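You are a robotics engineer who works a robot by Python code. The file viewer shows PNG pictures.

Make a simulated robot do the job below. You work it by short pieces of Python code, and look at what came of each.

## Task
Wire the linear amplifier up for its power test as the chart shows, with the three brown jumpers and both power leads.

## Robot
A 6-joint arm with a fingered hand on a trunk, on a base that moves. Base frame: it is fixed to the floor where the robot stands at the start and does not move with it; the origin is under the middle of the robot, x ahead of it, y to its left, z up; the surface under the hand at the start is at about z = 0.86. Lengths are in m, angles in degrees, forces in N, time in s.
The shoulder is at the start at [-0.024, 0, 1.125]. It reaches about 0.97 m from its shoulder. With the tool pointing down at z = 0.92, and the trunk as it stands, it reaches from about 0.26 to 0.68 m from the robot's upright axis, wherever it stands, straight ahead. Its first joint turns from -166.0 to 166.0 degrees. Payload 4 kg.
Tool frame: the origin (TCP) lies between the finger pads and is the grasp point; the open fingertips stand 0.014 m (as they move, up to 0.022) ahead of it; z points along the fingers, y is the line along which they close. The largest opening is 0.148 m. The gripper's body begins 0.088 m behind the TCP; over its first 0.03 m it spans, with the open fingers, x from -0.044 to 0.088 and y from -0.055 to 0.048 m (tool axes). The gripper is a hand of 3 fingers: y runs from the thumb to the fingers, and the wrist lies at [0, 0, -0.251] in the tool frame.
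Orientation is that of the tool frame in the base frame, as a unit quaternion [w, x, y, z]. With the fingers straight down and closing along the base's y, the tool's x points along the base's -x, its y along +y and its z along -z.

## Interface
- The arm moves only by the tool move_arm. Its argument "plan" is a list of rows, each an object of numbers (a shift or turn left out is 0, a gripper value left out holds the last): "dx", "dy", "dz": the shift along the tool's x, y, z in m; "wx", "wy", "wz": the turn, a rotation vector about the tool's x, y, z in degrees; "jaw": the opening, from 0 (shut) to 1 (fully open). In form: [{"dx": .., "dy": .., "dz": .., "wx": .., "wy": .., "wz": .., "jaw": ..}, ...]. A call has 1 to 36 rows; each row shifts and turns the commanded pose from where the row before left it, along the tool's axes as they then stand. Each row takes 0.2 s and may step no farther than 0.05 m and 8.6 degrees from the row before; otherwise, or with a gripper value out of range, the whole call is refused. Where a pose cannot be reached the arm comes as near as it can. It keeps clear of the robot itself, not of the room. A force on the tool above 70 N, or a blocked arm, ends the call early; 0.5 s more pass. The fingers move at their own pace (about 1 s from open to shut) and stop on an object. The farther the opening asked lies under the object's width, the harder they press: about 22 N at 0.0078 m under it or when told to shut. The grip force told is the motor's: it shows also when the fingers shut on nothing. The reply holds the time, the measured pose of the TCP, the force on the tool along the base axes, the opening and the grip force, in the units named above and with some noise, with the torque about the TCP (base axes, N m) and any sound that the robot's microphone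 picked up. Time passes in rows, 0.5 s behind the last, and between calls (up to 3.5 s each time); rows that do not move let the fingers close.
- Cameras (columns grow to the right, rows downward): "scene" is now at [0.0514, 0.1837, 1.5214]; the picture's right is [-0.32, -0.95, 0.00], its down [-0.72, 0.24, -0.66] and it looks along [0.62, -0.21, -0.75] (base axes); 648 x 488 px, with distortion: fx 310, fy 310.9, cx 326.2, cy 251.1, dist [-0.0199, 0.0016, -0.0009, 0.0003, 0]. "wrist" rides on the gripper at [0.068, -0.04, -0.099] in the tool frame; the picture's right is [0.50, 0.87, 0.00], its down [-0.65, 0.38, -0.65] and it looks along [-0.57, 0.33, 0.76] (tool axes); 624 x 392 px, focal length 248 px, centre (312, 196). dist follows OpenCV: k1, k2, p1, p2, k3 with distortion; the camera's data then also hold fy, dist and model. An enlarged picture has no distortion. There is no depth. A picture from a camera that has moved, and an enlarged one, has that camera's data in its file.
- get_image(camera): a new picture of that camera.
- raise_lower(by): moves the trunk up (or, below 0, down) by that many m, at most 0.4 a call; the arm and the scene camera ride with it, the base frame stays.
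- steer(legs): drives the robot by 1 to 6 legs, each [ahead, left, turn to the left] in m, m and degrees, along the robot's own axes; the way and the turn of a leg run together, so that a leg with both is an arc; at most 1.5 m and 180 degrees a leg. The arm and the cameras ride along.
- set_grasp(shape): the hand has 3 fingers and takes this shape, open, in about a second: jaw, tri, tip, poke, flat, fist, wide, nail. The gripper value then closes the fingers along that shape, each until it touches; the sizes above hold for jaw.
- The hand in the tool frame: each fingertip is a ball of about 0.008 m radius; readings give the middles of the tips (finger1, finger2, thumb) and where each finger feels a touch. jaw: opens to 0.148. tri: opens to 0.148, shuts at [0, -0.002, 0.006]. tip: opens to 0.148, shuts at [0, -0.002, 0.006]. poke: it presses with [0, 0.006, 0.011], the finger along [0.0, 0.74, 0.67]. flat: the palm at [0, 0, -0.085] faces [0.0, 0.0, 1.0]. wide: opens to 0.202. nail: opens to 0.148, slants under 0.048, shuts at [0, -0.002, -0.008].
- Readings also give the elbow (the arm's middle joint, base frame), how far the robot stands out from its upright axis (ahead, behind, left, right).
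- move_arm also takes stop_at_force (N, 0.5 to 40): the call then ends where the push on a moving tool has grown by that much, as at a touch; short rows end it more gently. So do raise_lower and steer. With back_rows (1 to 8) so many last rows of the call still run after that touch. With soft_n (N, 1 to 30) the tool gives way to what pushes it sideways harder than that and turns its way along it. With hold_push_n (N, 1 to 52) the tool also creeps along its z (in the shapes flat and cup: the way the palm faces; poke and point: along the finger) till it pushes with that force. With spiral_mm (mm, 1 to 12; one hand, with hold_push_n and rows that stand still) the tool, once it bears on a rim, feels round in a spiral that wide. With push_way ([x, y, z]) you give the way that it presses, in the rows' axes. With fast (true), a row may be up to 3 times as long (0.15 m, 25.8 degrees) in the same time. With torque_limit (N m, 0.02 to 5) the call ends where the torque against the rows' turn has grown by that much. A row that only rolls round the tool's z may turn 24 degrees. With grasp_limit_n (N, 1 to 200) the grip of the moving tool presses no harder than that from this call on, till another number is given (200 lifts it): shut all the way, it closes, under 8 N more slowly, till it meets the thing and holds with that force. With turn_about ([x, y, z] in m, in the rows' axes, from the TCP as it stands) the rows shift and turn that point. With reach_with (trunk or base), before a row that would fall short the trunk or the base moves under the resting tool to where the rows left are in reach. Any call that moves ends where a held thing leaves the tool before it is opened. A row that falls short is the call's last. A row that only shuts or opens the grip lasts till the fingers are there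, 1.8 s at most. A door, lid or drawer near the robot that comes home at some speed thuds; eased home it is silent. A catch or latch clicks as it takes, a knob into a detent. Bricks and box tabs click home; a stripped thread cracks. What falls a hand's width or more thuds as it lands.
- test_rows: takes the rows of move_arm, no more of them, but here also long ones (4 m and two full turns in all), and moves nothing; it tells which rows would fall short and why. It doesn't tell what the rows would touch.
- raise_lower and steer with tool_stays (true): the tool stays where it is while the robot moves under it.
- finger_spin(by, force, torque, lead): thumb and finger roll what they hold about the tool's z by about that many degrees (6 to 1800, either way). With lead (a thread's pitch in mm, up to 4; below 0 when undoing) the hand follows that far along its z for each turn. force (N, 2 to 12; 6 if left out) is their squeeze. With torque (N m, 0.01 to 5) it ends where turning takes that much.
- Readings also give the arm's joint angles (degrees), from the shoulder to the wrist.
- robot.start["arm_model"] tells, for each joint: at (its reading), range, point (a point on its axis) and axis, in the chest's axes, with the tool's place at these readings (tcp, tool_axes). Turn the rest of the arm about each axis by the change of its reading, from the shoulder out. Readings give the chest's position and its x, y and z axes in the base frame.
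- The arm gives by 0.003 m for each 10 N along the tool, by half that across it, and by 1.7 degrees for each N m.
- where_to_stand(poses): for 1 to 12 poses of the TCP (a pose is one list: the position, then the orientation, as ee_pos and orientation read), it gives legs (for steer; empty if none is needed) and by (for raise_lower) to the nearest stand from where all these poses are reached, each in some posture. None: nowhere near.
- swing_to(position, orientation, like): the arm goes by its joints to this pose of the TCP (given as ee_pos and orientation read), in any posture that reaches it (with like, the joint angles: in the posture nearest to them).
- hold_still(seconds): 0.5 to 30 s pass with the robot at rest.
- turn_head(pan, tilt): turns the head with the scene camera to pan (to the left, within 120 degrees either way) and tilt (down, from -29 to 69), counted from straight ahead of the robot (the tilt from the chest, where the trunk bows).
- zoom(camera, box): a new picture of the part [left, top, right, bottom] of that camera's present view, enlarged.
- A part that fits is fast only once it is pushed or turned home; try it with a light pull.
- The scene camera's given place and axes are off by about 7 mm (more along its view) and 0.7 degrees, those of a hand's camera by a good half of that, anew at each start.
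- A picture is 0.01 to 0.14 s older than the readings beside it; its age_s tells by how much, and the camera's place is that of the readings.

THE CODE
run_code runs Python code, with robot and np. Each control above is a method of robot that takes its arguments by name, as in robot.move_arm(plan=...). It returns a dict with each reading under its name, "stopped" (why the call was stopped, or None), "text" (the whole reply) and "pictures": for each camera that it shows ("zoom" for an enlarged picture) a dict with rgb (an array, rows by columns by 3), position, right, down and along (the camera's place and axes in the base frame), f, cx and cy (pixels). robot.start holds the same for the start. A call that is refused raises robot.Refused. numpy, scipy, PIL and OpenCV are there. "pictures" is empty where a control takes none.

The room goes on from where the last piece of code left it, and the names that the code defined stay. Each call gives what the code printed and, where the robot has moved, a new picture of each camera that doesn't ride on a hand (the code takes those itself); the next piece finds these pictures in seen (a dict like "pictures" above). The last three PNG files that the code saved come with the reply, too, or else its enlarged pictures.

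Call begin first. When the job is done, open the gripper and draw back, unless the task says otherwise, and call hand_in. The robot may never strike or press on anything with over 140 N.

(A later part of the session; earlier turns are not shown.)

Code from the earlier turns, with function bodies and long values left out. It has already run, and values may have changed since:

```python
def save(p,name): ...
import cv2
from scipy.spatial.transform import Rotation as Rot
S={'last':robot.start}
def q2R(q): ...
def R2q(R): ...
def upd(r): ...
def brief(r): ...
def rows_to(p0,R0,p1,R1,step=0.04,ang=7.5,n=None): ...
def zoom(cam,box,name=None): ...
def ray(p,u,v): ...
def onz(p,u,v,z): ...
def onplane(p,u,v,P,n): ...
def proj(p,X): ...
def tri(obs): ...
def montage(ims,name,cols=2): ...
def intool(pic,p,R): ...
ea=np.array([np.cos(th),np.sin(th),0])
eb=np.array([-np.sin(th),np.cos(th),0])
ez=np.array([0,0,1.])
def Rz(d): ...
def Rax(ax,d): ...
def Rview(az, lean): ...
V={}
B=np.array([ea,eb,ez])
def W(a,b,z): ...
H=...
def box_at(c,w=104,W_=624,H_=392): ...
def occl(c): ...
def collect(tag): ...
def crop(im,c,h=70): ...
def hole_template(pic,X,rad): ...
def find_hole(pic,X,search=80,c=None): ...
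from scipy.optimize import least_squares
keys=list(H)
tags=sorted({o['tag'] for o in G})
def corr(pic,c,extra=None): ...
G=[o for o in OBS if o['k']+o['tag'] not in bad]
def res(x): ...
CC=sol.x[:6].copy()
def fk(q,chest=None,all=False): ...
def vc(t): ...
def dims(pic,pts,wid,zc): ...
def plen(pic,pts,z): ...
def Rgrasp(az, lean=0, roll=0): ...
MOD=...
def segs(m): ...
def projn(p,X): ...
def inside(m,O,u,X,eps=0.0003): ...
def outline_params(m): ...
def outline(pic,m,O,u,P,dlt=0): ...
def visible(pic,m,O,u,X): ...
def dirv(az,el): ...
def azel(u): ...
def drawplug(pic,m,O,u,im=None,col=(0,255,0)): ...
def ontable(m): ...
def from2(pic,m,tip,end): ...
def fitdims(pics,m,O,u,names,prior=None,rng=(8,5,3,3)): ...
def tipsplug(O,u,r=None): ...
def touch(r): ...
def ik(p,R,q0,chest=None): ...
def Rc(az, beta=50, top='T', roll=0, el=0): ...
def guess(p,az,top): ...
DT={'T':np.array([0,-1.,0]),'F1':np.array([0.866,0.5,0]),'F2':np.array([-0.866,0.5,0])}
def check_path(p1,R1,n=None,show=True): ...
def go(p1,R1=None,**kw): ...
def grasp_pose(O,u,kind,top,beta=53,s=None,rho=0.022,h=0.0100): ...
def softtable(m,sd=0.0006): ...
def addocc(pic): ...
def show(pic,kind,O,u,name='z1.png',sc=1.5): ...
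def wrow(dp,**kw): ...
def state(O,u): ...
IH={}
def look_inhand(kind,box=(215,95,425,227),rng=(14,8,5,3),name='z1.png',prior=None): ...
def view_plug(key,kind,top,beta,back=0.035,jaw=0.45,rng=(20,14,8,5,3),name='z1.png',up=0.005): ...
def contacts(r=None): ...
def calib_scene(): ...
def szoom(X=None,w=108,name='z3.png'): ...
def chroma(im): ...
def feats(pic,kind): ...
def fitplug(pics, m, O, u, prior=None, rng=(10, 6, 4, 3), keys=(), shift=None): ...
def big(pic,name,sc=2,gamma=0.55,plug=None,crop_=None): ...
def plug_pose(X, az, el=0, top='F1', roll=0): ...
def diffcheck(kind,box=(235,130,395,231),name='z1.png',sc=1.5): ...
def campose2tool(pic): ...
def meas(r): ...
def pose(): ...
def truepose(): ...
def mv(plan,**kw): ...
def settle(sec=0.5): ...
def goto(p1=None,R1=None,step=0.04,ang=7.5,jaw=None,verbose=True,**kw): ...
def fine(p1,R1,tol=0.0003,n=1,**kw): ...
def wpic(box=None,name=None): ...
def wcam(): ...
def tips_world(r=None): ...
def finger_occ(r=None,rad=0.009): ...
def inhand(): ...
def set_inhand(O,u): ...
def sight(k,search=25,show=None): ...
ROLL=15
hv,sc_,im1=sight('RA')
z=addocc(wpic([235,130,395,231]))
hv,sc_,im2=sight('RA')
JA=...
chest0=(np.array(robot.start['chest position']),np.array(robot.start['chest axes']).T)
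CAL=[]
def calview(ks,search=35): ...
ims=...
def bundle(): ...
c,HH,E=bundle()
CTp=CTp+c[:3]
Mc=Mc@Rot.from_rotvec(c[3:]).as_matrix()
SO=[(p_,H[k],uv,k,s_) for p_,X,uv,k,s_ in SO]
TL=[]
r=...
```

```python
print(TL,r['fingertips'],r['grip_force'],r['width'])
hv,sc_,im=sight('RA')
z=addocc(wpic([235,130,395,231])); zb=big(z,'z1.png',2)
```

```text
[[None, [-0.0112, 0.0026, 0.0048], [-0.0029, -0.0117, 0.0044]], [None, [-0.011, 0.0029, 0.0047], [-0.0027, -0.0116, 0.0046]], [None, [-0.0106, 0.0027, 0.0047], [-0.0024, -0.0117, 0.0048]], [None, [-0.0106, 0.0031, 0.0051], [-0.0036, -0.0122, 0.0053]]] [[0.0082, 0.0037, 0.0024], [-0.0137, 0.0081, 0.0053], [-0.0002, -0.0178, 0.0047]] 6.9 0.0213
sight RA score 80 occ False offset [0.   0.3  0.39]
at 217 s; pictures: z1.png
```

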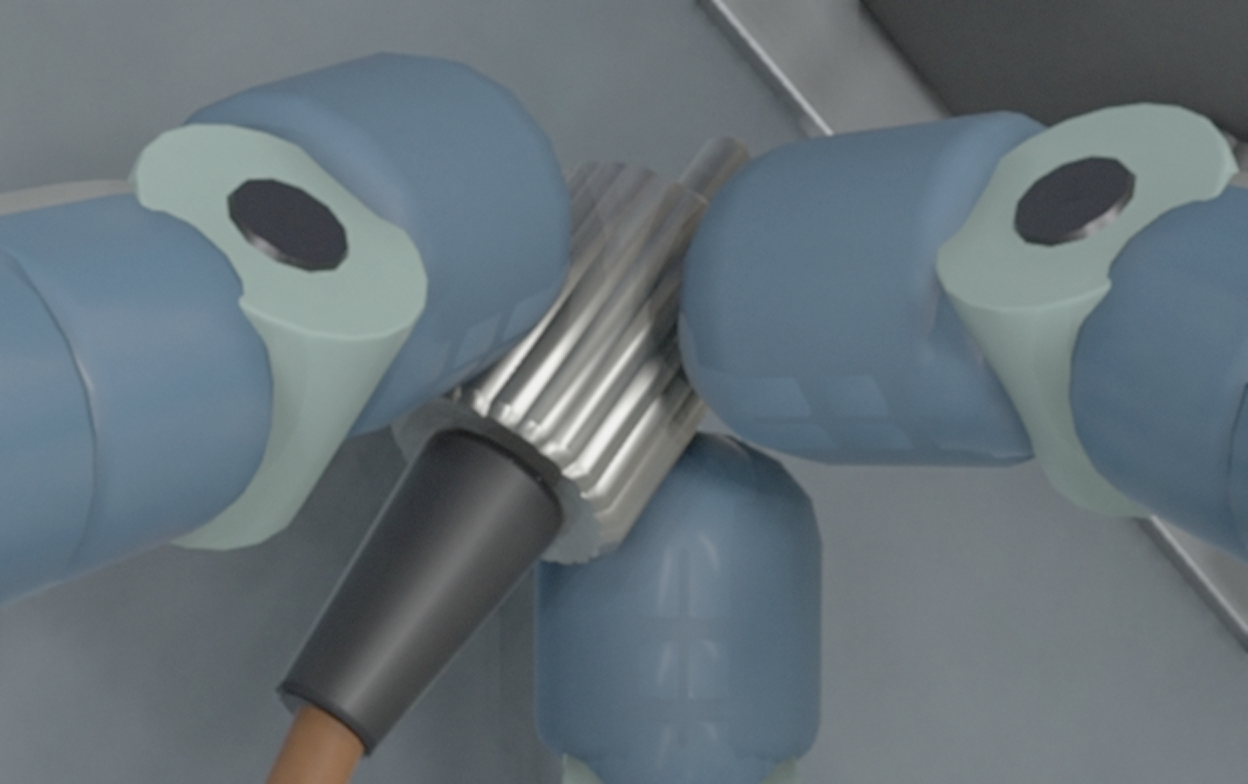

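```python
def centred(top,sd=0.0005):
    T=tips_world(); i={'F1':(1,2),'T':(0,1),'F2':(0,2)}[top]; M=0.5*(T[i[0]]+T[i[1]]); l=truepose()[1]@np.cross([0,0,1],DT[top])
    def f(O,u):
        d=M-O; d=d-(d@u)*u; return np.array([(d@l)/sd])
    return f
def keyfit(zb,z,kind,tip,end,top='F1',name='z1.png',sd=0.0005):
    m=MOD[kind]; sc=zb['f']/z['f']; f=lambda c:((c[0]-zb['cx'])/sc+z['cx'],(c[1]-zb['cy'])/sc+z['cy'])
    ks=[(0,m['pin']-m['pr'])+f(tip)]*2+([(0,-m['L']-m['bl'])+f(end)] if end else []); O0,u0=inhand()
    O,u,e=fitplug([z],m,O0,u0,centred(top,sd),rng=(6,4,3),keys=ks)
    set_inhand(O,u); print('in hand',np.round(IH['O']*1000,1),np.round(IH['u'],3),'azel',np.round(azel(u),1),'moved',np.round(B@(O-O0)*1000,1),'e',round(e,2),tipsplug(O,u).tolist())
    return big(z,name,1.5,plug=(kind,O,u))
q=keyfit(zb,z,'J',(727,157),(325,722))
def tipoff(k,kind):
    O,u=inhand(); return np.round(B@(O+MOD[kind]['pin']*u-H[k])*1000,1)
HL={'RA':hv}
fine(*plug_pose(hv-0.016*ea,-7.2,roll=ROLL),step=0.005); print(tipoff('RA','J'))
z=addocc(wpic([245,115,405,216])); q=big(z,'z2.png',2,plug=('J',)+inhand())
```

```text
in hand [-1.2 -0.5 17.8] [0.543 0.282 0.791] azel [-6.  -0.6] moved [ 0.7 -0.4 -1.6] e 0.42 [[-5.9, -3.3, 17.2], [-14.3, -13.6, -1.0], [-14.7, 14.9, 5.8]]
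[-4.8 -0.   0.4]
at 220 s; pictures: scene, z1.png, z2.png
```

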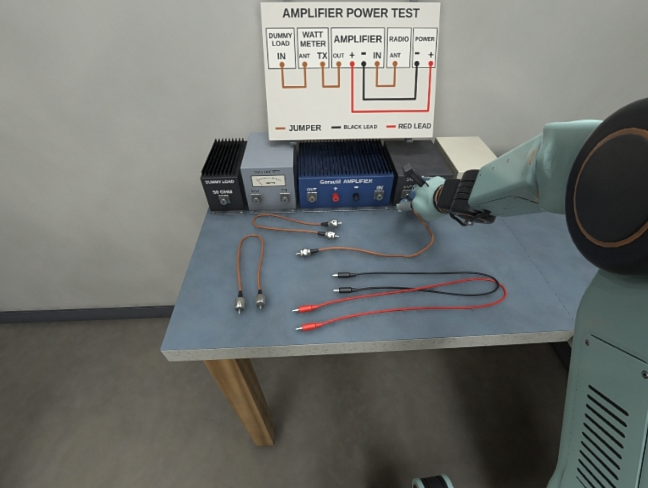

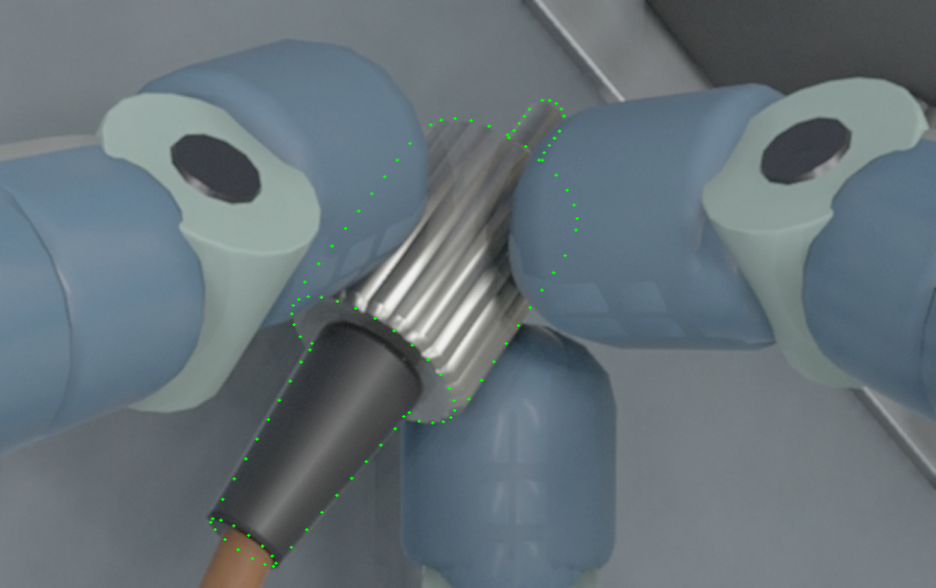

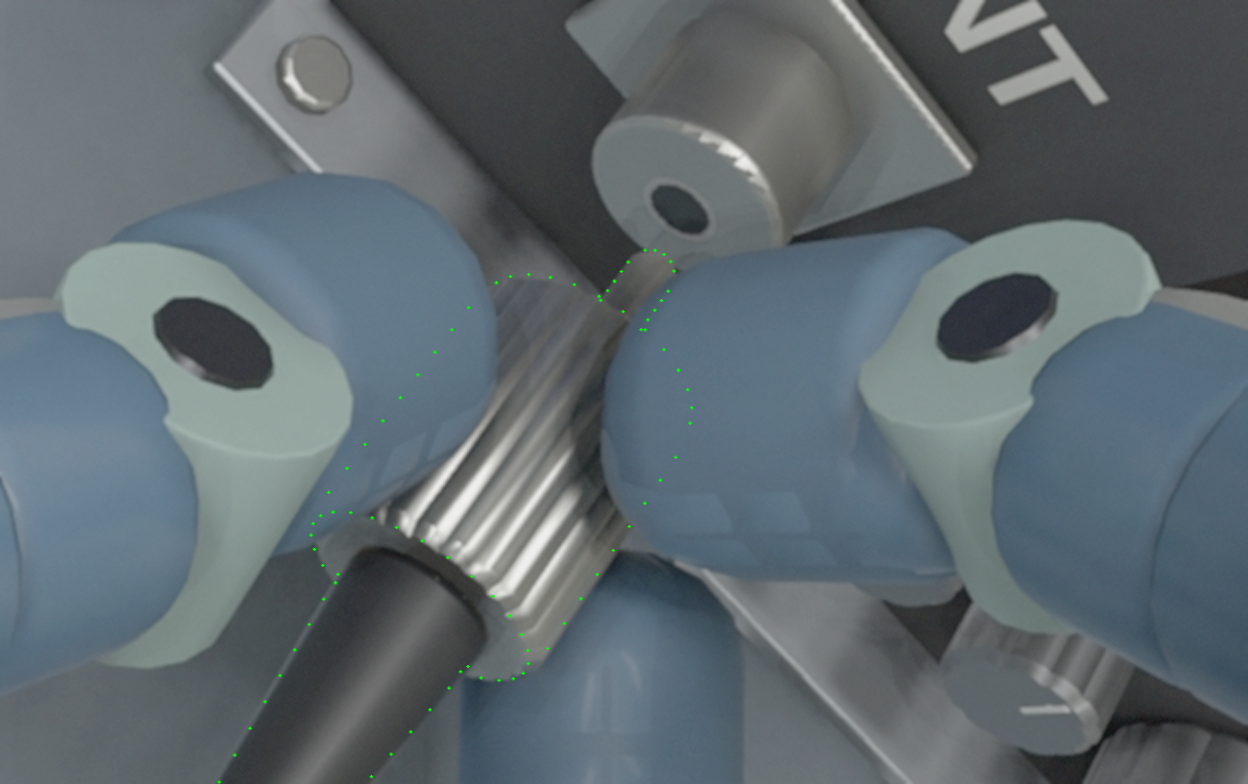

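```python
def wrow(dp,**kw):
    d=pose()[1].T@np.array(dp,float); return dict(dx=float(d[0]),dy=float(d[1]),dz=float(d[2]),**kw)
def sounds(r): return [l for l in r['text'].split('\n') if 'sound' in l.lower() or 'click' in l.lower() or 'thud' in l.lower() or 'hear' in l.lower()]
def creep(k,kind,n,d=0.001,fmax=3.0,pics=True):
    ims=[]
    for i in range(n):
        r=mv([wrow(d*ea),{},{},{}]); F=B@np.array(r.get('mean force',r['contact_force']))
        O,u=pose()[0]+pose()[1]@IH['O'],pose()[1]@IH['u']; cmd=(O+MOD[kind]['pin']*u-H[k])@ea
        print('cmd %.1f'%(cmd*1000),'tip',tipoff(k,kind),'F',np.round(F,1),'g',r['grip_force'],'w',r['width'],[t is not None for t in r.get('touch',[])],sounds(r),r['stopped'] or '')
        if pics: ims.append(big(wpic([275,120,379,185]),None,1,plug=(kind,)+inhand())['drawn'])
        if r['stopped'] or np.linalg.norm(F)>fmax: break
    return ims
mv([wrow(0.003*ea)])
ims=creep('RA','J',6); montage(ims,'m1.png')
```

```text
cmd -0.8 tip [-0.8 -0.   0.4] F [0.3 0.1 0. ] g 6.3 w 0.0212 [False, True, True] [] 
cmd 0.2 tip [ 0.2 -0.   0.4] F [ 0.1 -0.2 -0.3] g 6.9 w 0.0212 [False, True, True] [] 
cmd 1.2 tip [ 1.2 -0.   0.4] F [-0.1  0.3 -0.2] g 7.2 w 0.0212 [False, True, True] [] 
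cmd 2.2 tip [ 2.2 -0.   0.4] F [-0.3  0.5 -0.6] g 6.7 w 0.0212 [False, True, True] [] 
cmd 3.2 tip [ 3.2 -0.   0.4] F [-1.7  0.2 -0.4] g 7.0 w 0.0213 [False, True, True] [] 
cmd 4.2 tip [ 3.2 -0.7  0.3] F [-2.1  0.2 -0.5] g 6.9 w 0.0213 [False, True, True] []
at 226 s; pictures: scene, m1.png
```

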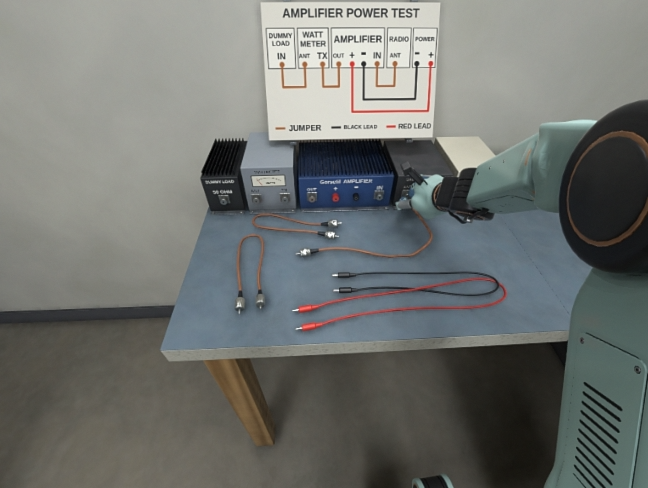

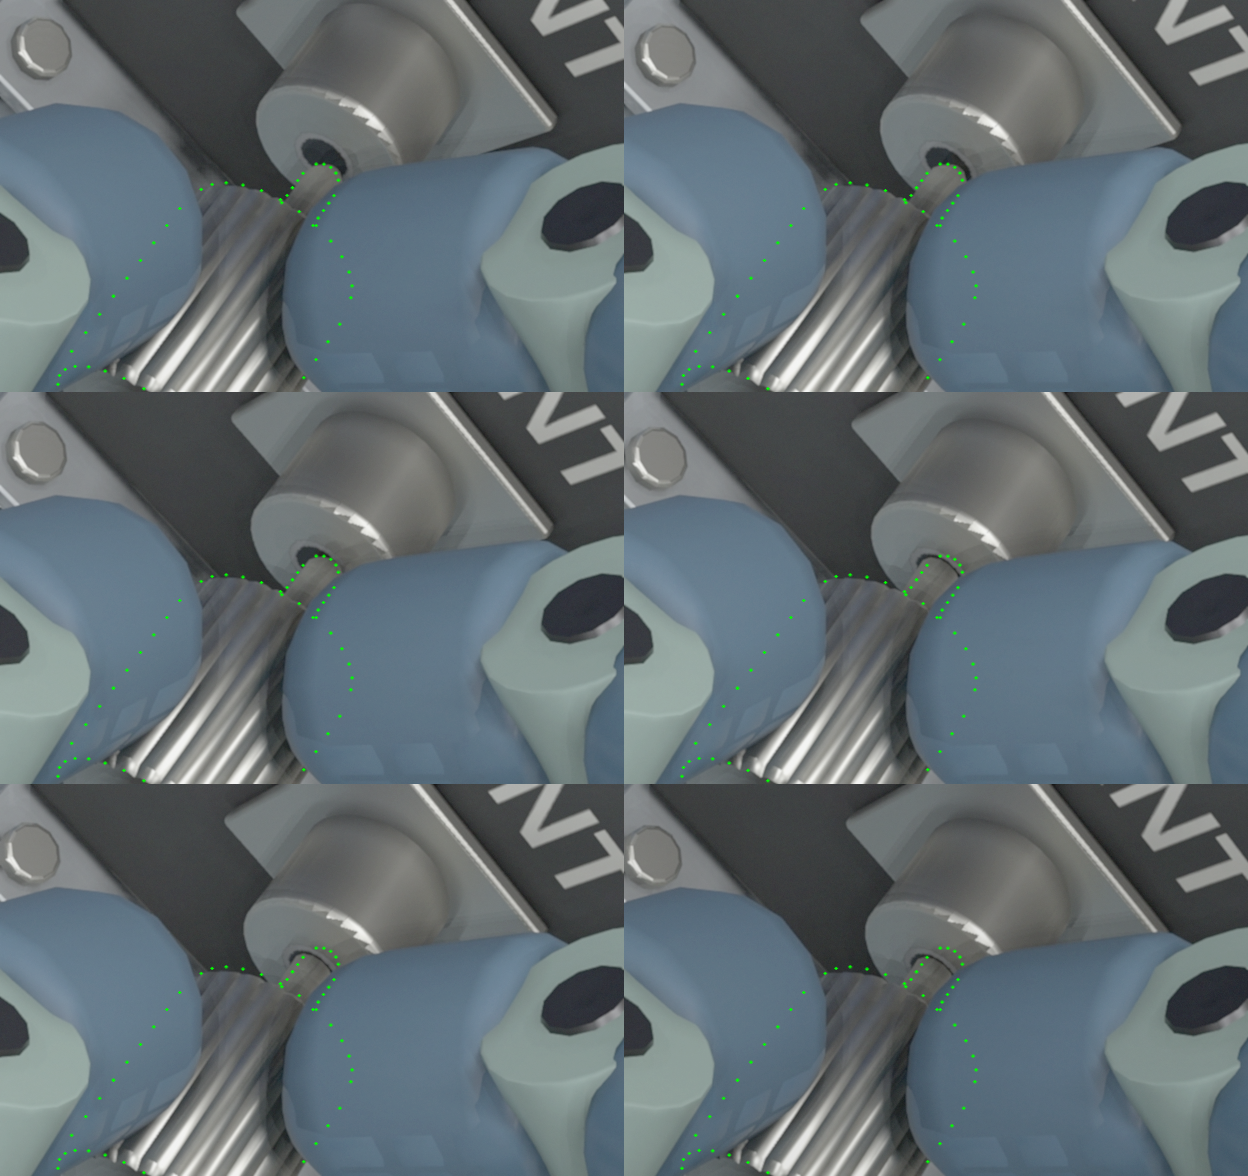

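```python
ims=creep('RA','J',8,fmax=7); montage(ims[-6:],'m1.png')
```

```text
cmd 5.2 tip [ 4.1 -0.5  0.7] F [-2.2  0.2  0.3] g 12.8 w 0.0213 [True, True, True] [] 
cmd 6.2 tip [ 4.8 -0.4  0.7] F [-3.5 -0.4  1.3] g 14.8 w 0.0217 [True, True, True] [] 
cmd 7.2 tip [ 5.8 -0.3  0.4] F [-4.5 -0.4  1.4] g 14.9 w 0.0218 [True, True, True] [] 
cmd 8.2 tip [ 6.  -0.2  1.2] F [-4.2  0.1  1.5] g 15.1 w 0.0217 [True, True, True] [] 
cmd 9.2 tip [ 6.9 -0.4  1.4] F [-4.9  0.2  1.5] g 14.9 w 0.0216 [True, True, True] [] 
cmd 10.2 tip [ 7.4 -0.4  1.4] F [-6.   0.3  2.2] g 14.9 w 0.0216 [True, True, True] [] 
cmd 11.2 tip [8.3 0.1 1.4] F [-8.4 -0.7  2.9] g 15.4 w 0.0212 [True, True, True] []
at 233 s; pictures: scene, m1.png
```

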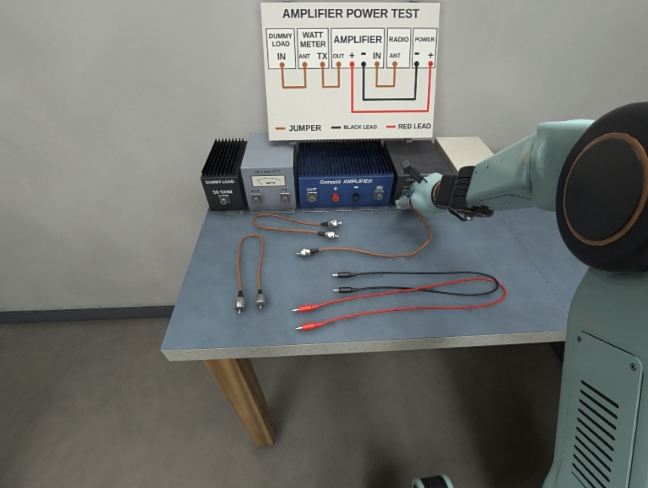

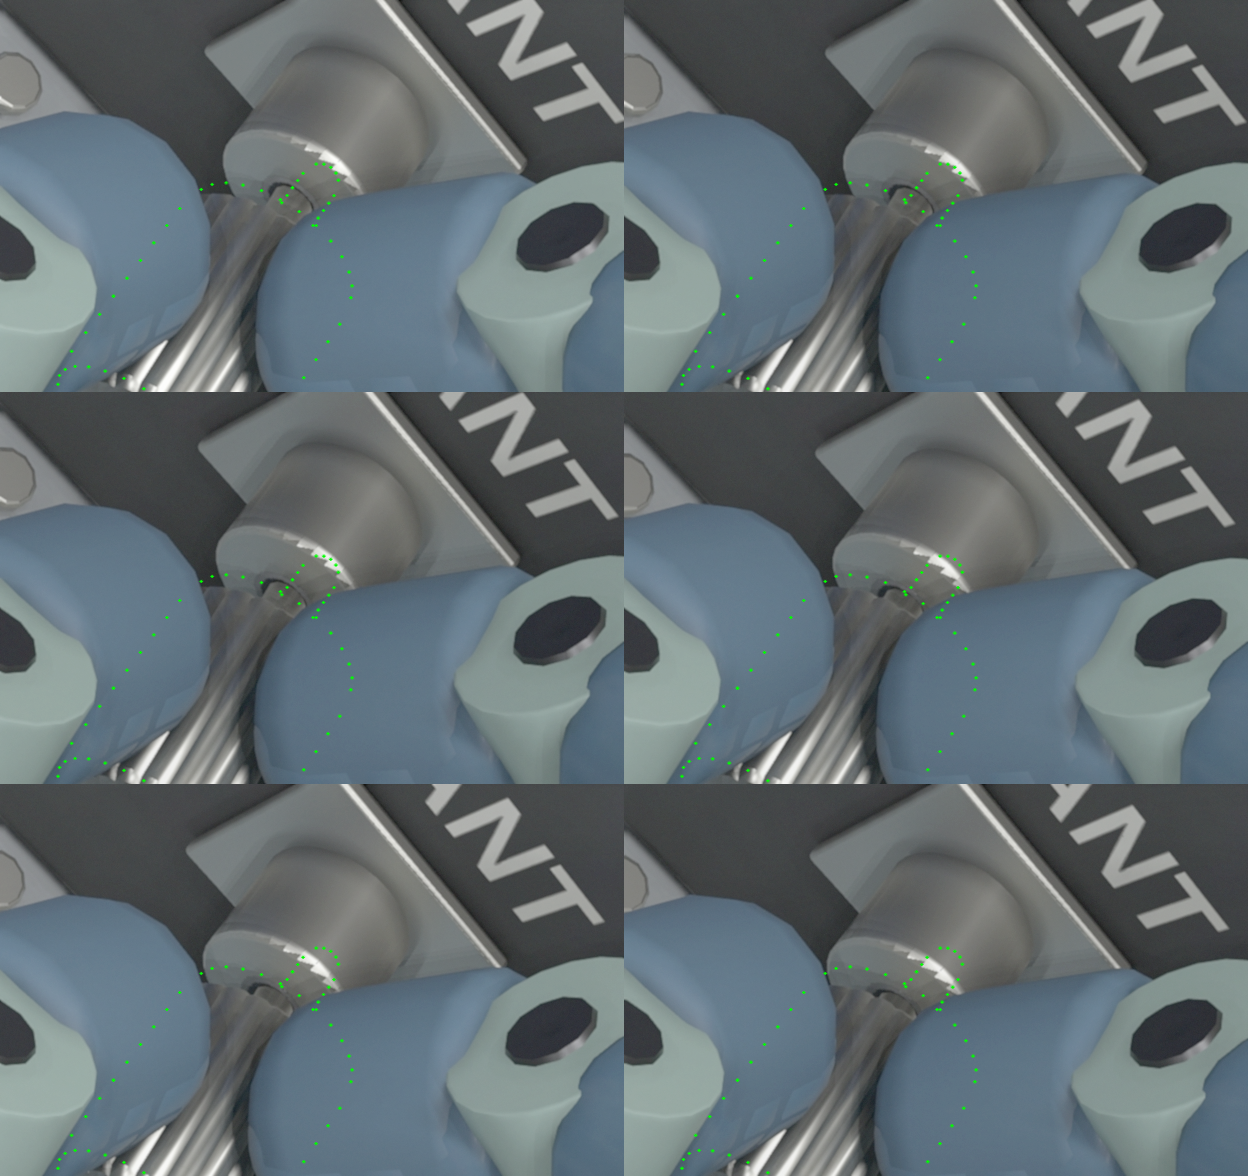

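```python
r=settle(); print(r['mean force'],r['wrist_torque'],r['touch'],r['fingertips'])
z=addocc(wpic([235,125,405,232])); zb=big(z,'z1.png',2)
q=big(z,'z2.png',1.5,plug=('J',HL['RA']-0.004*ea,ea))
s=szoom(H['RA'],name=None); big(s,'z3.png',3,crop_=(200,150,450,340),gamma=0.7);
```

```text
[-8.0, 0.0, 2.98] [0.02, 0.01, 0.02] [[0.0023, 0.0004, 0.0078], [-0.011, 0.0021, 0.0052], [-0.004, -0.0122, 0.0044]] [[0.0042, 0.0029, 0.0003], [-0.0128, 0.0077, 0.0047], [0.0003, -0.0153, 0.0034]]
at 234 s; pictures: scene, z1.png, z2.png, z3.png
```

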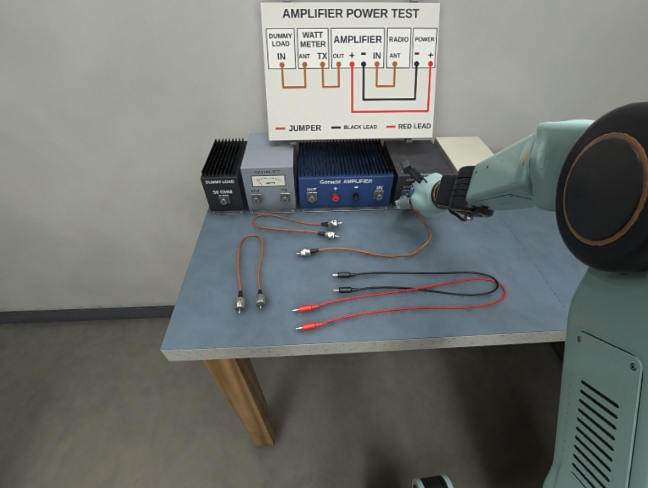

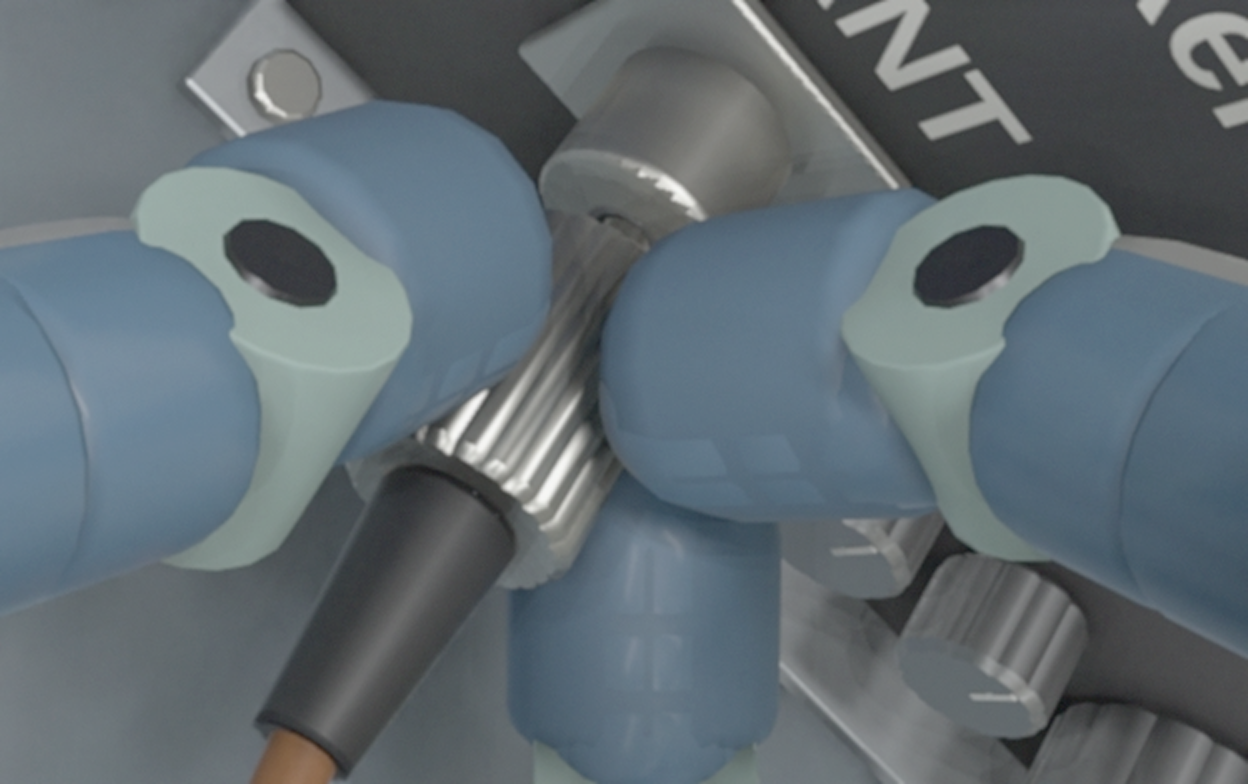

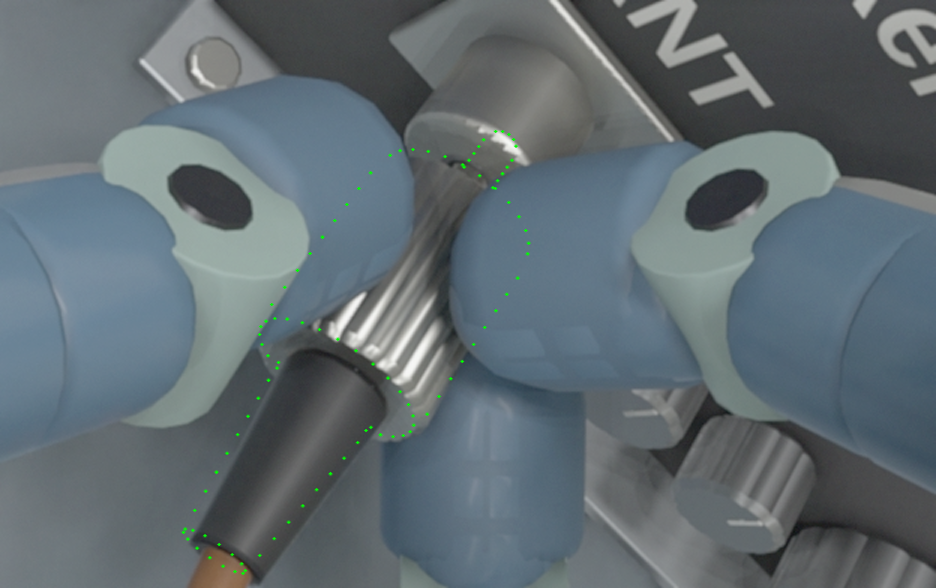

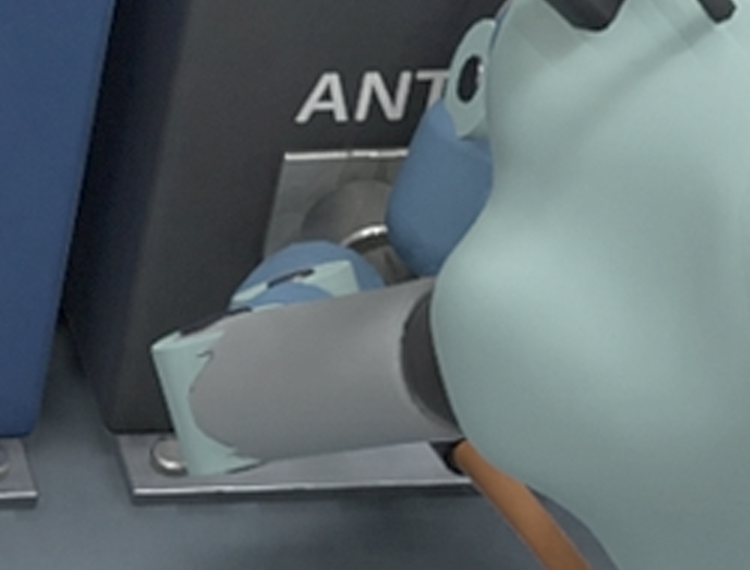

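```python
def depthfit(k,kind,g0,u0=None,rng=(12,8,5,3),box=(235,125,405,232),sdu=3.0):
    z=addocc(wpic(list(box))); m=MOD[kind]
    # local hole position: this picture's own pose error is small, use the calibrated hole
    Hk=HL.get(k,H[k])
    def prior(O,u):
        X=O+u*((Hk-O)@ea)/(u@ea)-Hk; a,e=azel(u)
        return np.array([X@eb/0.0004,X[2]/0.0004,(a+7.2)/sdu,e/sdu])
    u0=ea if u0 is None else u0
    O,u,e=fitplug([z],m,Hk-g0*u0,u0,prior,rng=rng)
    return (Hk-O)@ea,O,u,e,z
def push(k,kind,n,d=0.001,fmax=16,dz=0,gstop=-1):
    ims=[]
    for i in range(n):
        r=mv([wrow(d*ea+dz*ez),{},{},{}]); F=B@np.array(r.get('mean force',r['contact_force']))
        g,O,u,e,z=depthfit(k,kind,S['gap']-d*0.7,S.get('pu')); S['gap']=g; S['pu']=u
        print('gap %.1f'%(g*1000),np.round(azel(u),1),round(e,2),'tip',tipoff(k,kind),'F',np.round(F,1),'g',r['grip_force'],'w',r['width'],[t is not None for t in r.get('touch',[])],sounds(r),r['stopped'] or '')
        ims.append(big(z,None,1,plug=(kind,O,u))['drawn'])
        if r['stopped'] or np.linalg.norm(F)>fmax or sounds(r) or g<gstop: break
    return ims
g,O,u,e,z=depthfit('RA','J',0.005); print(g,azel(u),e); S['gap']=g; S['pu']=u
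ims=push('RA','J',6,fmax=14); montage(ims[-6:],'m1.png')
```

```text
0.004506569182059988 [-6.0686 -1.4845] 0.4318904855190233
gap 4.7 [-6.  -2.3] 0.59 tip [ 8.7 -1.2  1.3] F [-9.1  0.1  1.7] g 15.3 w 0.0224 [True, True, True] [] 
gap 4.3 [-6.7 -1.6] 0.4 tip [ 9.2 -0.7  0.7] F [-9.3 -0.3  1.8] g 15.1 w 0.0218 [True, True, True] [] 
gap 3.7 [-6.2 -1.5] 0.47 tip [10.1 -0.5  0.5] F [-10.    0.4   1.5] g 14.6 w 0.0219 [True, True, True] [] 
gap 4.2 [-5.2 -1.2] 0.19 tip [12.6 -0.8  0.6] F [-8.4 -0.9  2. ] g 15.1 w 0.0211 [False, True, True] [] 
gap 3.7 [-4.3  0.5] 0.26 tip [12.8 -0.4  0.4] F [-6.2  0.1  4. ] g 15.4 w 0.0212 [False, True, True] [] 
gap 3.6 [-3.3  3.5] 0.38 tip [13.3 -1.3  0.3] F [-8.4 -1.5  4. ] g 15.4 w 0.021 [False, True, True] []
at 242 s; pictures: scene, m1.png
```

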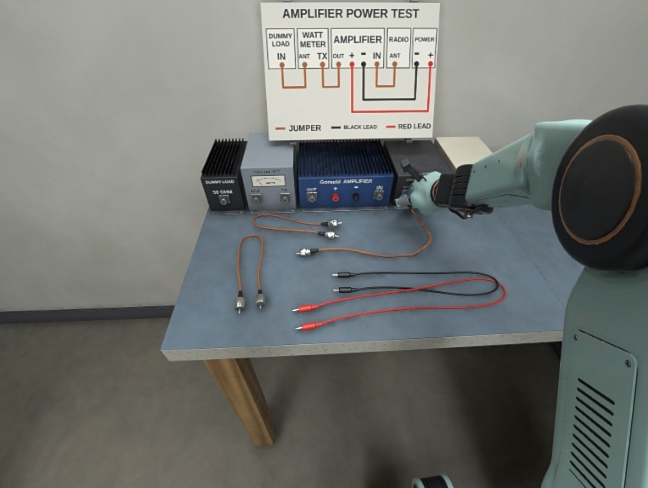

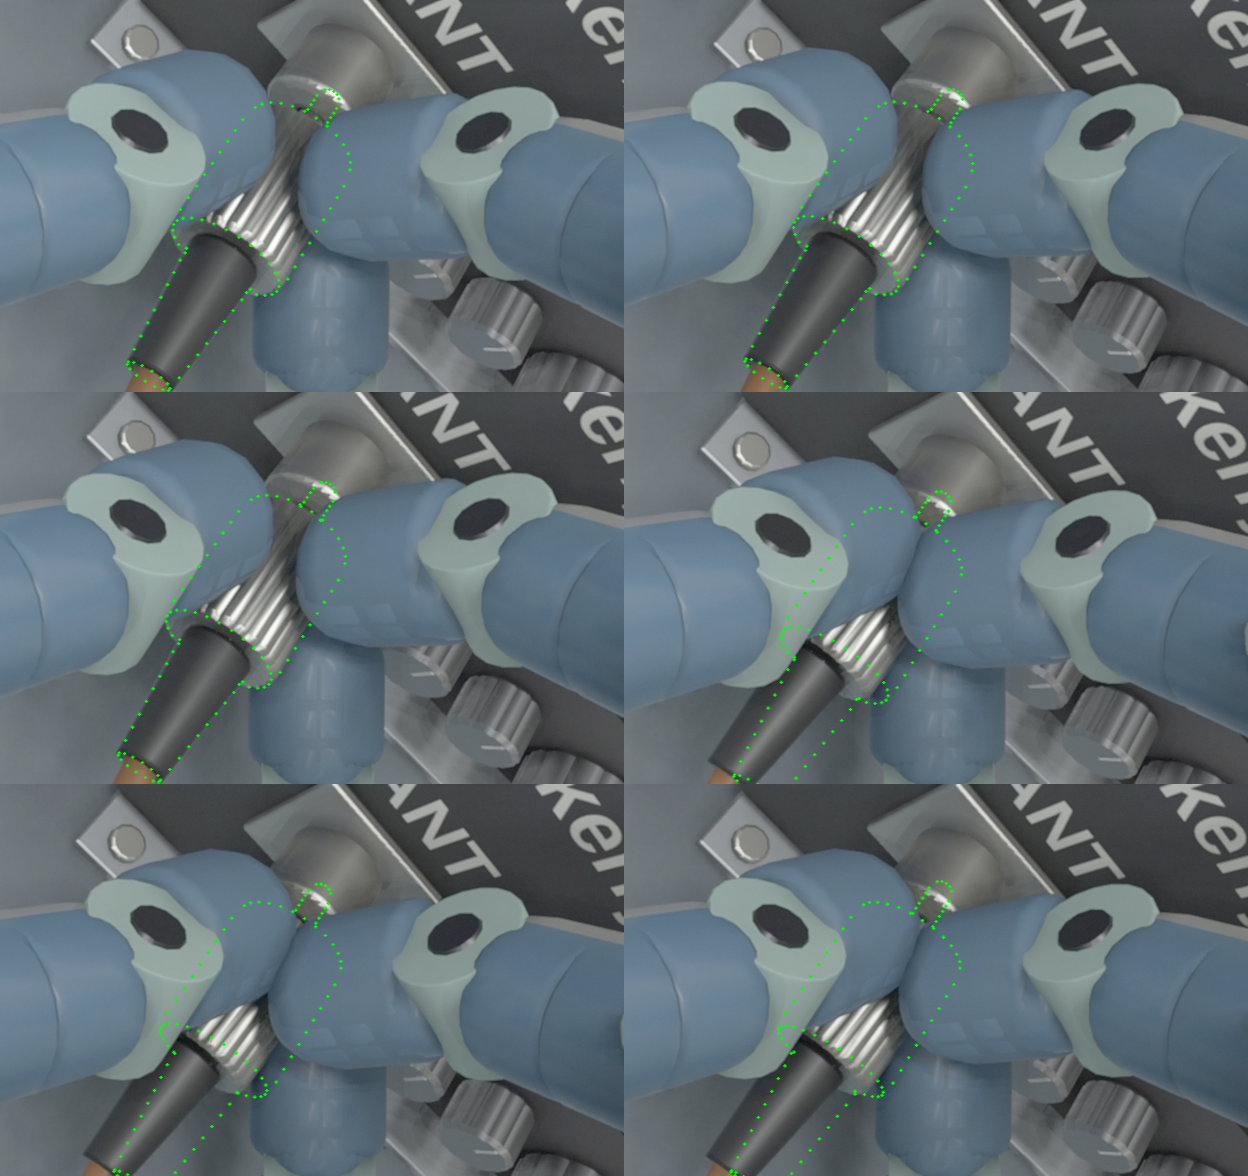

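```python
r=mv([wrow(-0.001*ea,jaw=0.13),wrow(-0.001*ea,jaw=0.17),wrow(-0.001*ea,jaw=0.21),{},{}]); brief(r)
z=wpic([225,105,425,231]); big(z,'z1.png',1.5)
r=goto(pose()[0]-0.015*ea+0.012*ez,step=0.004,jaw=0.3); settle()
z=wpic(box_at(proj(wcam(),H['RA']-0.018*ea),170)); zb=big(z,'z2.png',2)
```

```text
t 244.4 pos [0.673, -0.1284, 0.9147] q [0.044, 0.887, 0.11, 0.447] F [-0.3, -0.6, 0.3] T [0.04, -0.02, 0.02] w 0.0312 g 0.1 stop None
    ['mean force: [0.14, 0.29, 0.04]', "joints allow a turn about the tool's z of: [200.0, -140.0]"]
t 245.8 pos [0.6582, -0.1273, 0.9253] q [0.044, 0.887, 0.11, 0.447] F [-0.4, 0.0, 0.0] T [0.0, -0.01, -0.01] w 0.0457 g 0.0 stop None
    ["joints allow a turn about the tool's z of: [200.0, -140.0]"]
at 246 s; pictures: scene, z1.png, z2.png
```

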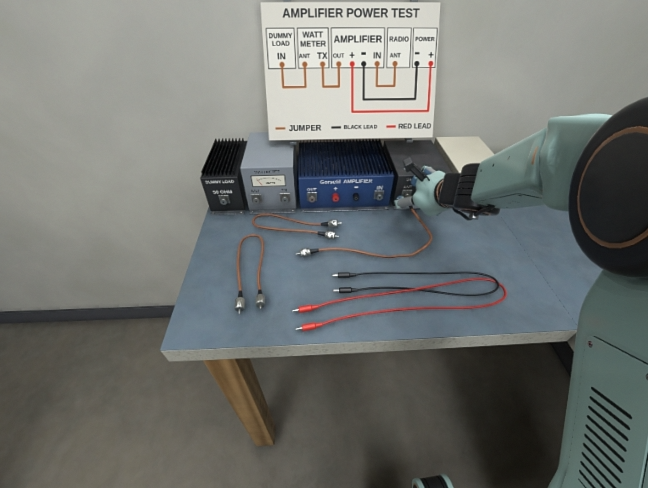

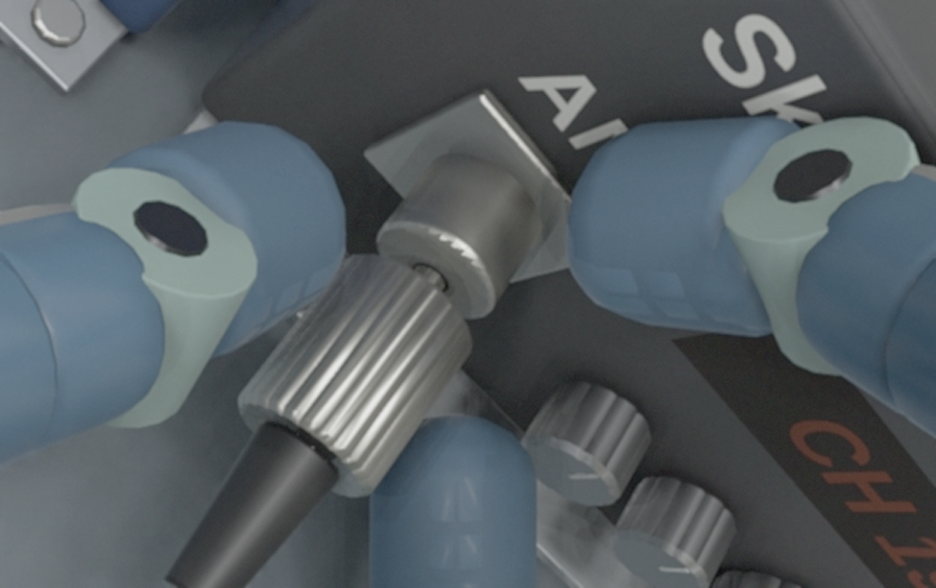

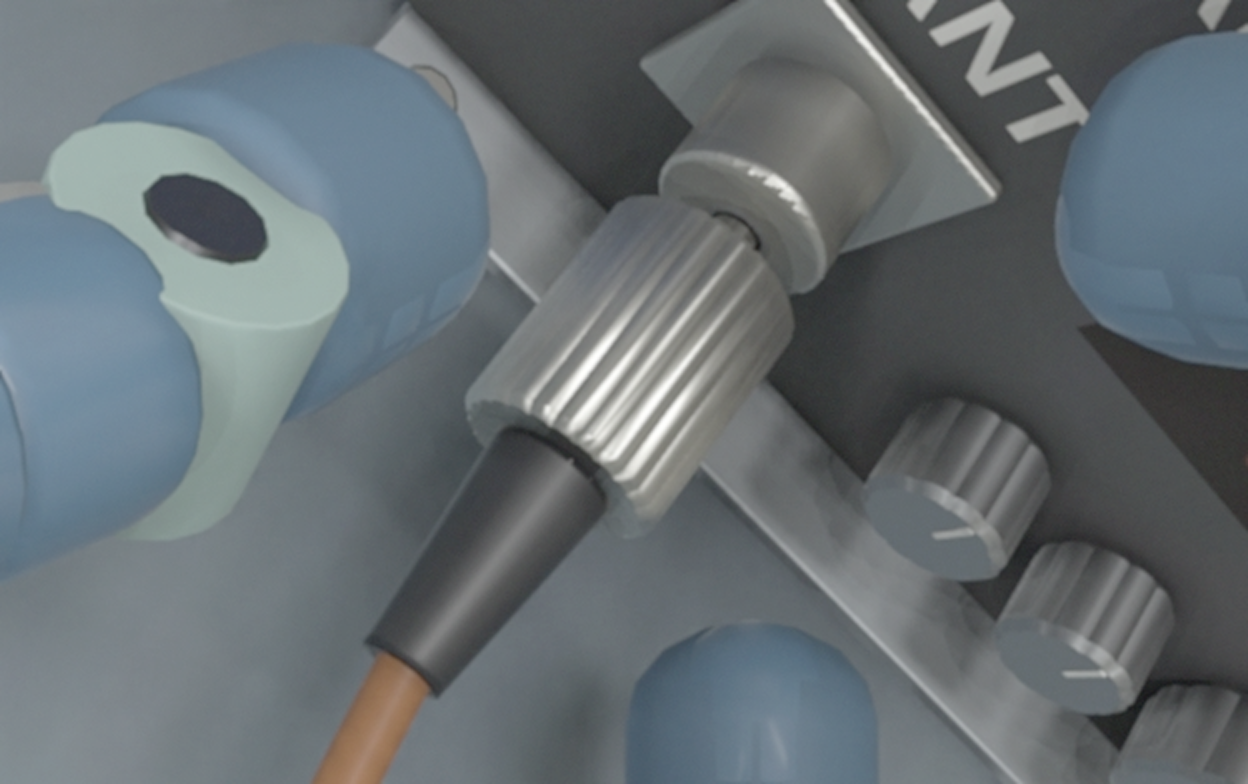

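```python
g,O,u,e,z=depthfit('RA','J',0.0045,dirv(-7.2,6),box=box_at(proj(wcam(),H['RA']-0.018*ea),170),sdu=10); print(g,azel(u),e); big(z,'z1.png',1.5,plug=('J',O,u))
def chuck_pose(k,gap,s,beta,roll=0,yaw=0,top='F1'):
    R=Rc(-7.2+yaw,beta,top,roll); C=H[k]+(s-gap)*ea
    return C-R@np.array([0,0,0.005]),R
for beta,roll,yaw in [(25,15,0),(25,15,5),(22,10,8),(25,0,10),(30,15,0)]:
    print(beta,roll,yaw); check_path(*chuck_pose('RA',g,-0.013,beta,roll,yaw))
```

```text
0.003280410087576092 [-5.8333  6.5879] 0.26122300257746134
25 15 0
path ok min [ 15.  19. 103. 125.  19. -81.   0.] max [ 16.  22. 108. 150.  31. -55.   0.] end [ 15.  22. 108. 150.  31. -81.   0.]
25 15 5
path ok min [ 17.  20. 103. 120.  21. -73.   0.] max [ 18.  23. 106. 138.  34. -52.   0.] end [ 18.  23. 106. 138.  34. -73.   0.]
22 10 8
path ok min [ 17.  20. 103. 123.  22. -82.   0.] max [ 18.  24. 107. 141.  37. -57.   0.] end [ 18.  24. 107. 141.  37. -82.   0.]
25 0 10
path ok min [ 16.  19. 103. 122.  20. -91.   0.] max [ 17.  22. 107. 141.  31. -59.   0.] end [ 17.  22. 107. 141.  31. -91.   0.]
30 15 0
path ok min [ 16.  19. 102. 116.  18. -69.   0.] max [ 16.  21. 105. 138.  25. -47.   0.] end [ 16.  21. 105. 138.  25. -69.   0.]
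at 246 s; pictures: z1.png
```

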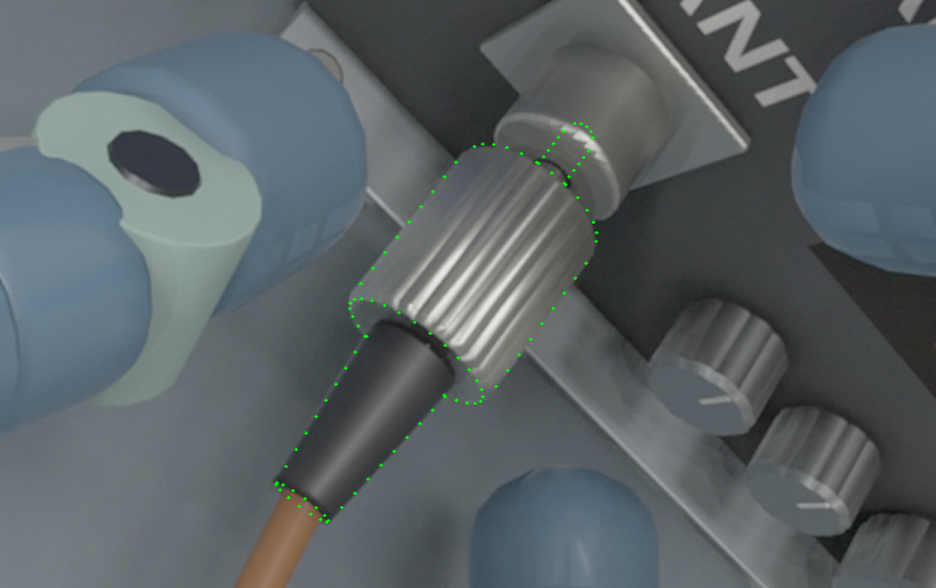

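```python
pc,Rc_=chuck_pose('RA',g,-0.014,25,10,5); pc=pc-0.001*ez
go(pc+0.012*ez-0.008*ea,Rc_,step=0.004,ang=3); r=fine(pc,Rc_,step=0.003,stop_at_force=3); set_inhand(O,u)
r=mv([{'jaw':0.2},{},{}]); state(O,u)
r=mv([{'jaw':0.0}],grasp_limit_n=8); r=state(O,u); print(B@np.array(r['mean force']))
r=mv([{'jaw':0.0},{},{}],grasp_limit_n=22); r=state(O,u); print(B@np.array(r['mean force']))
g,O,u,e,z=depthfit('RA','J',g,dirv(-7.2,3),sdu=6); print(g,azel(u),e); big(z,'z1.png',1.5,plug=('J',O,u)); set_inhand(O,u); print(contacts()); S['gap']=g;S['pu']=u
```

```text
w 0.0295 g 0.0 ['mean force: [0.26, -0.24, 0.02]']
[[-1.2, -2.9, 20.4], [-18.4, -18.1, -11.8], [-19.5, 20.6, -5.1]]
w 0.0153 g 5.5 ['mean force: [0.67, 0.87, 0.39]', 'touch: [[0.0089, 0.0063, 0.0076], [-0.0083, 0.006, 0.0033], [0.0001, -0.0081, 0.0029]]']
[[-5.9, -3.3, 15.4], [-17.0, -13.0, -5.6], [-18.0, 12.0, -2.3]]
[0.5557 0.9471 0.39  ]
w 0.015 g 22.1 ['mean force: [2.57, 0.99, 1.6]', 'touch: [[0.0091, 0.0064, 0.007], [-0.0084, 0.0057, 0.0042], [-0.0002, -0.0081, 0.004]]']
[[-5.8, -1.0, 13.7], [-17.2, -12.2, -6.5], [-17.9, 10.8, -2.5]]
[2.4257 1.3043 1.6   ]
0.0022567344280394865 [-5.3591  4.3759] 0.5438201476430711
[[-7.8, -2.5, 10.0], [-17.7, -8.8, -3.4], [-18.4, 6.9, -0.3]]
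at 256 s; pictures: scene, z1.png
```

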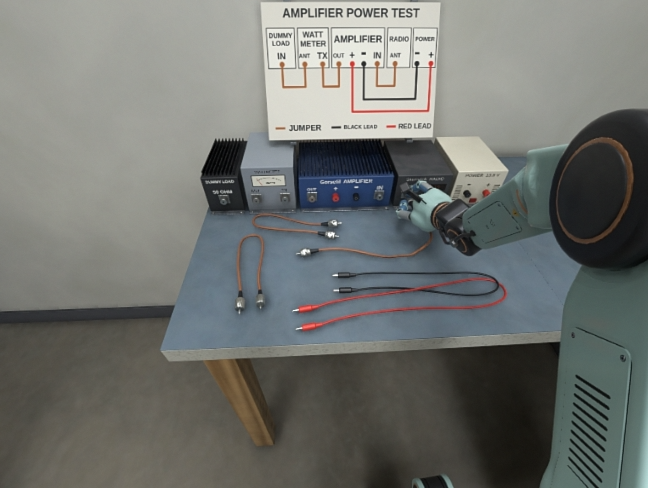

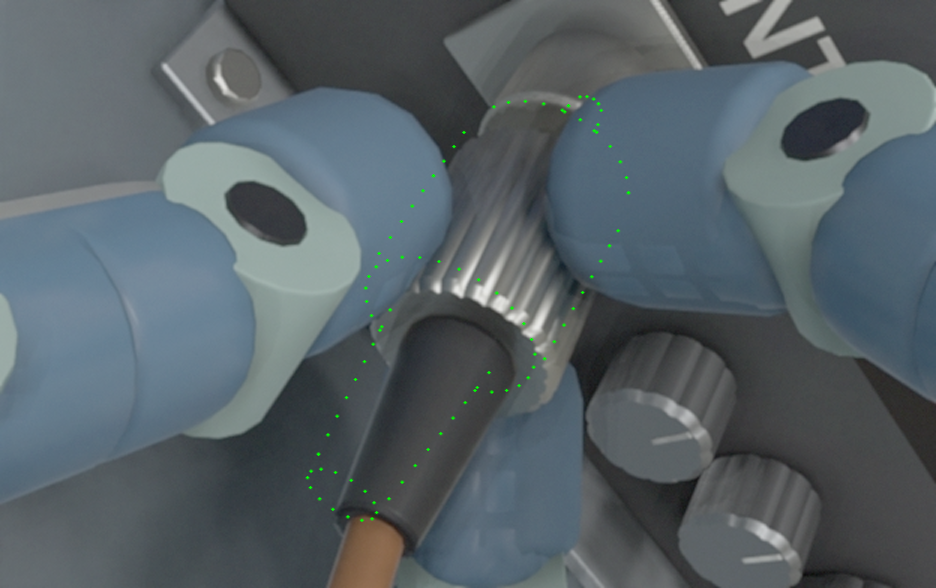

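```python
def depthfit(k,kind,g0,u0=None,rng=(12,8,5,3),box=(235,125,405,232),sdu=6.0,end=None,z=None):
    z=z or addocc(wpic(list(box))); m=MOD[kind]; Hk=HL.get(k,H[k])
    def prior(O,u):
        X=O+u*((Hk-O)@ea)/(u@ea)-Hk; a,e=azel(u)
        return np.array([X@eb/0.0005,X[2]/0.0005,(a+7.2)/sdu,e/sdu])
    u0=ea if u0 is None else u0
    O,u,e=fitplug([z],m,Hk-g0*u0,u0,prior,rng=rng,keys=[(0,-m['L']-m['bl'])+tuple(end)] if end is not None else ())
    return (Hk-O)@ea,O,u,e,z
best=None
for g0 in (0.003,0.005,0.007):
    g,O,u,e,z=depthfit('RA','J',g0,dirv(-7.2,-3),z=z,end=(378/1.5,528/1.5)); print(g,azel(u),e)
    if best is None or e<best[3]: best=(g,O,u,e)
g,O,u,e=best; big(z,'z1.png',1.5,plug=('J',O,u)); set_inhand(O,u); print(contacts()); S['gap']=g;S['pu']=u
```

```text
0.004242438145337621 [-2.3414 -0.2646] 0.3187315142001397
0.004275195889776375 [-2.3337 -0.3065] 0.34282267123987864
0.004321127072695619 [-2.4362 -0.2546] 0.3897986902941321
[[-6.7, -1.0, 10.2], [-15.7, -6.8, -3.9], [-15.8, 8.9, -0.9]]
at 256 s; pictures: z1.png
```

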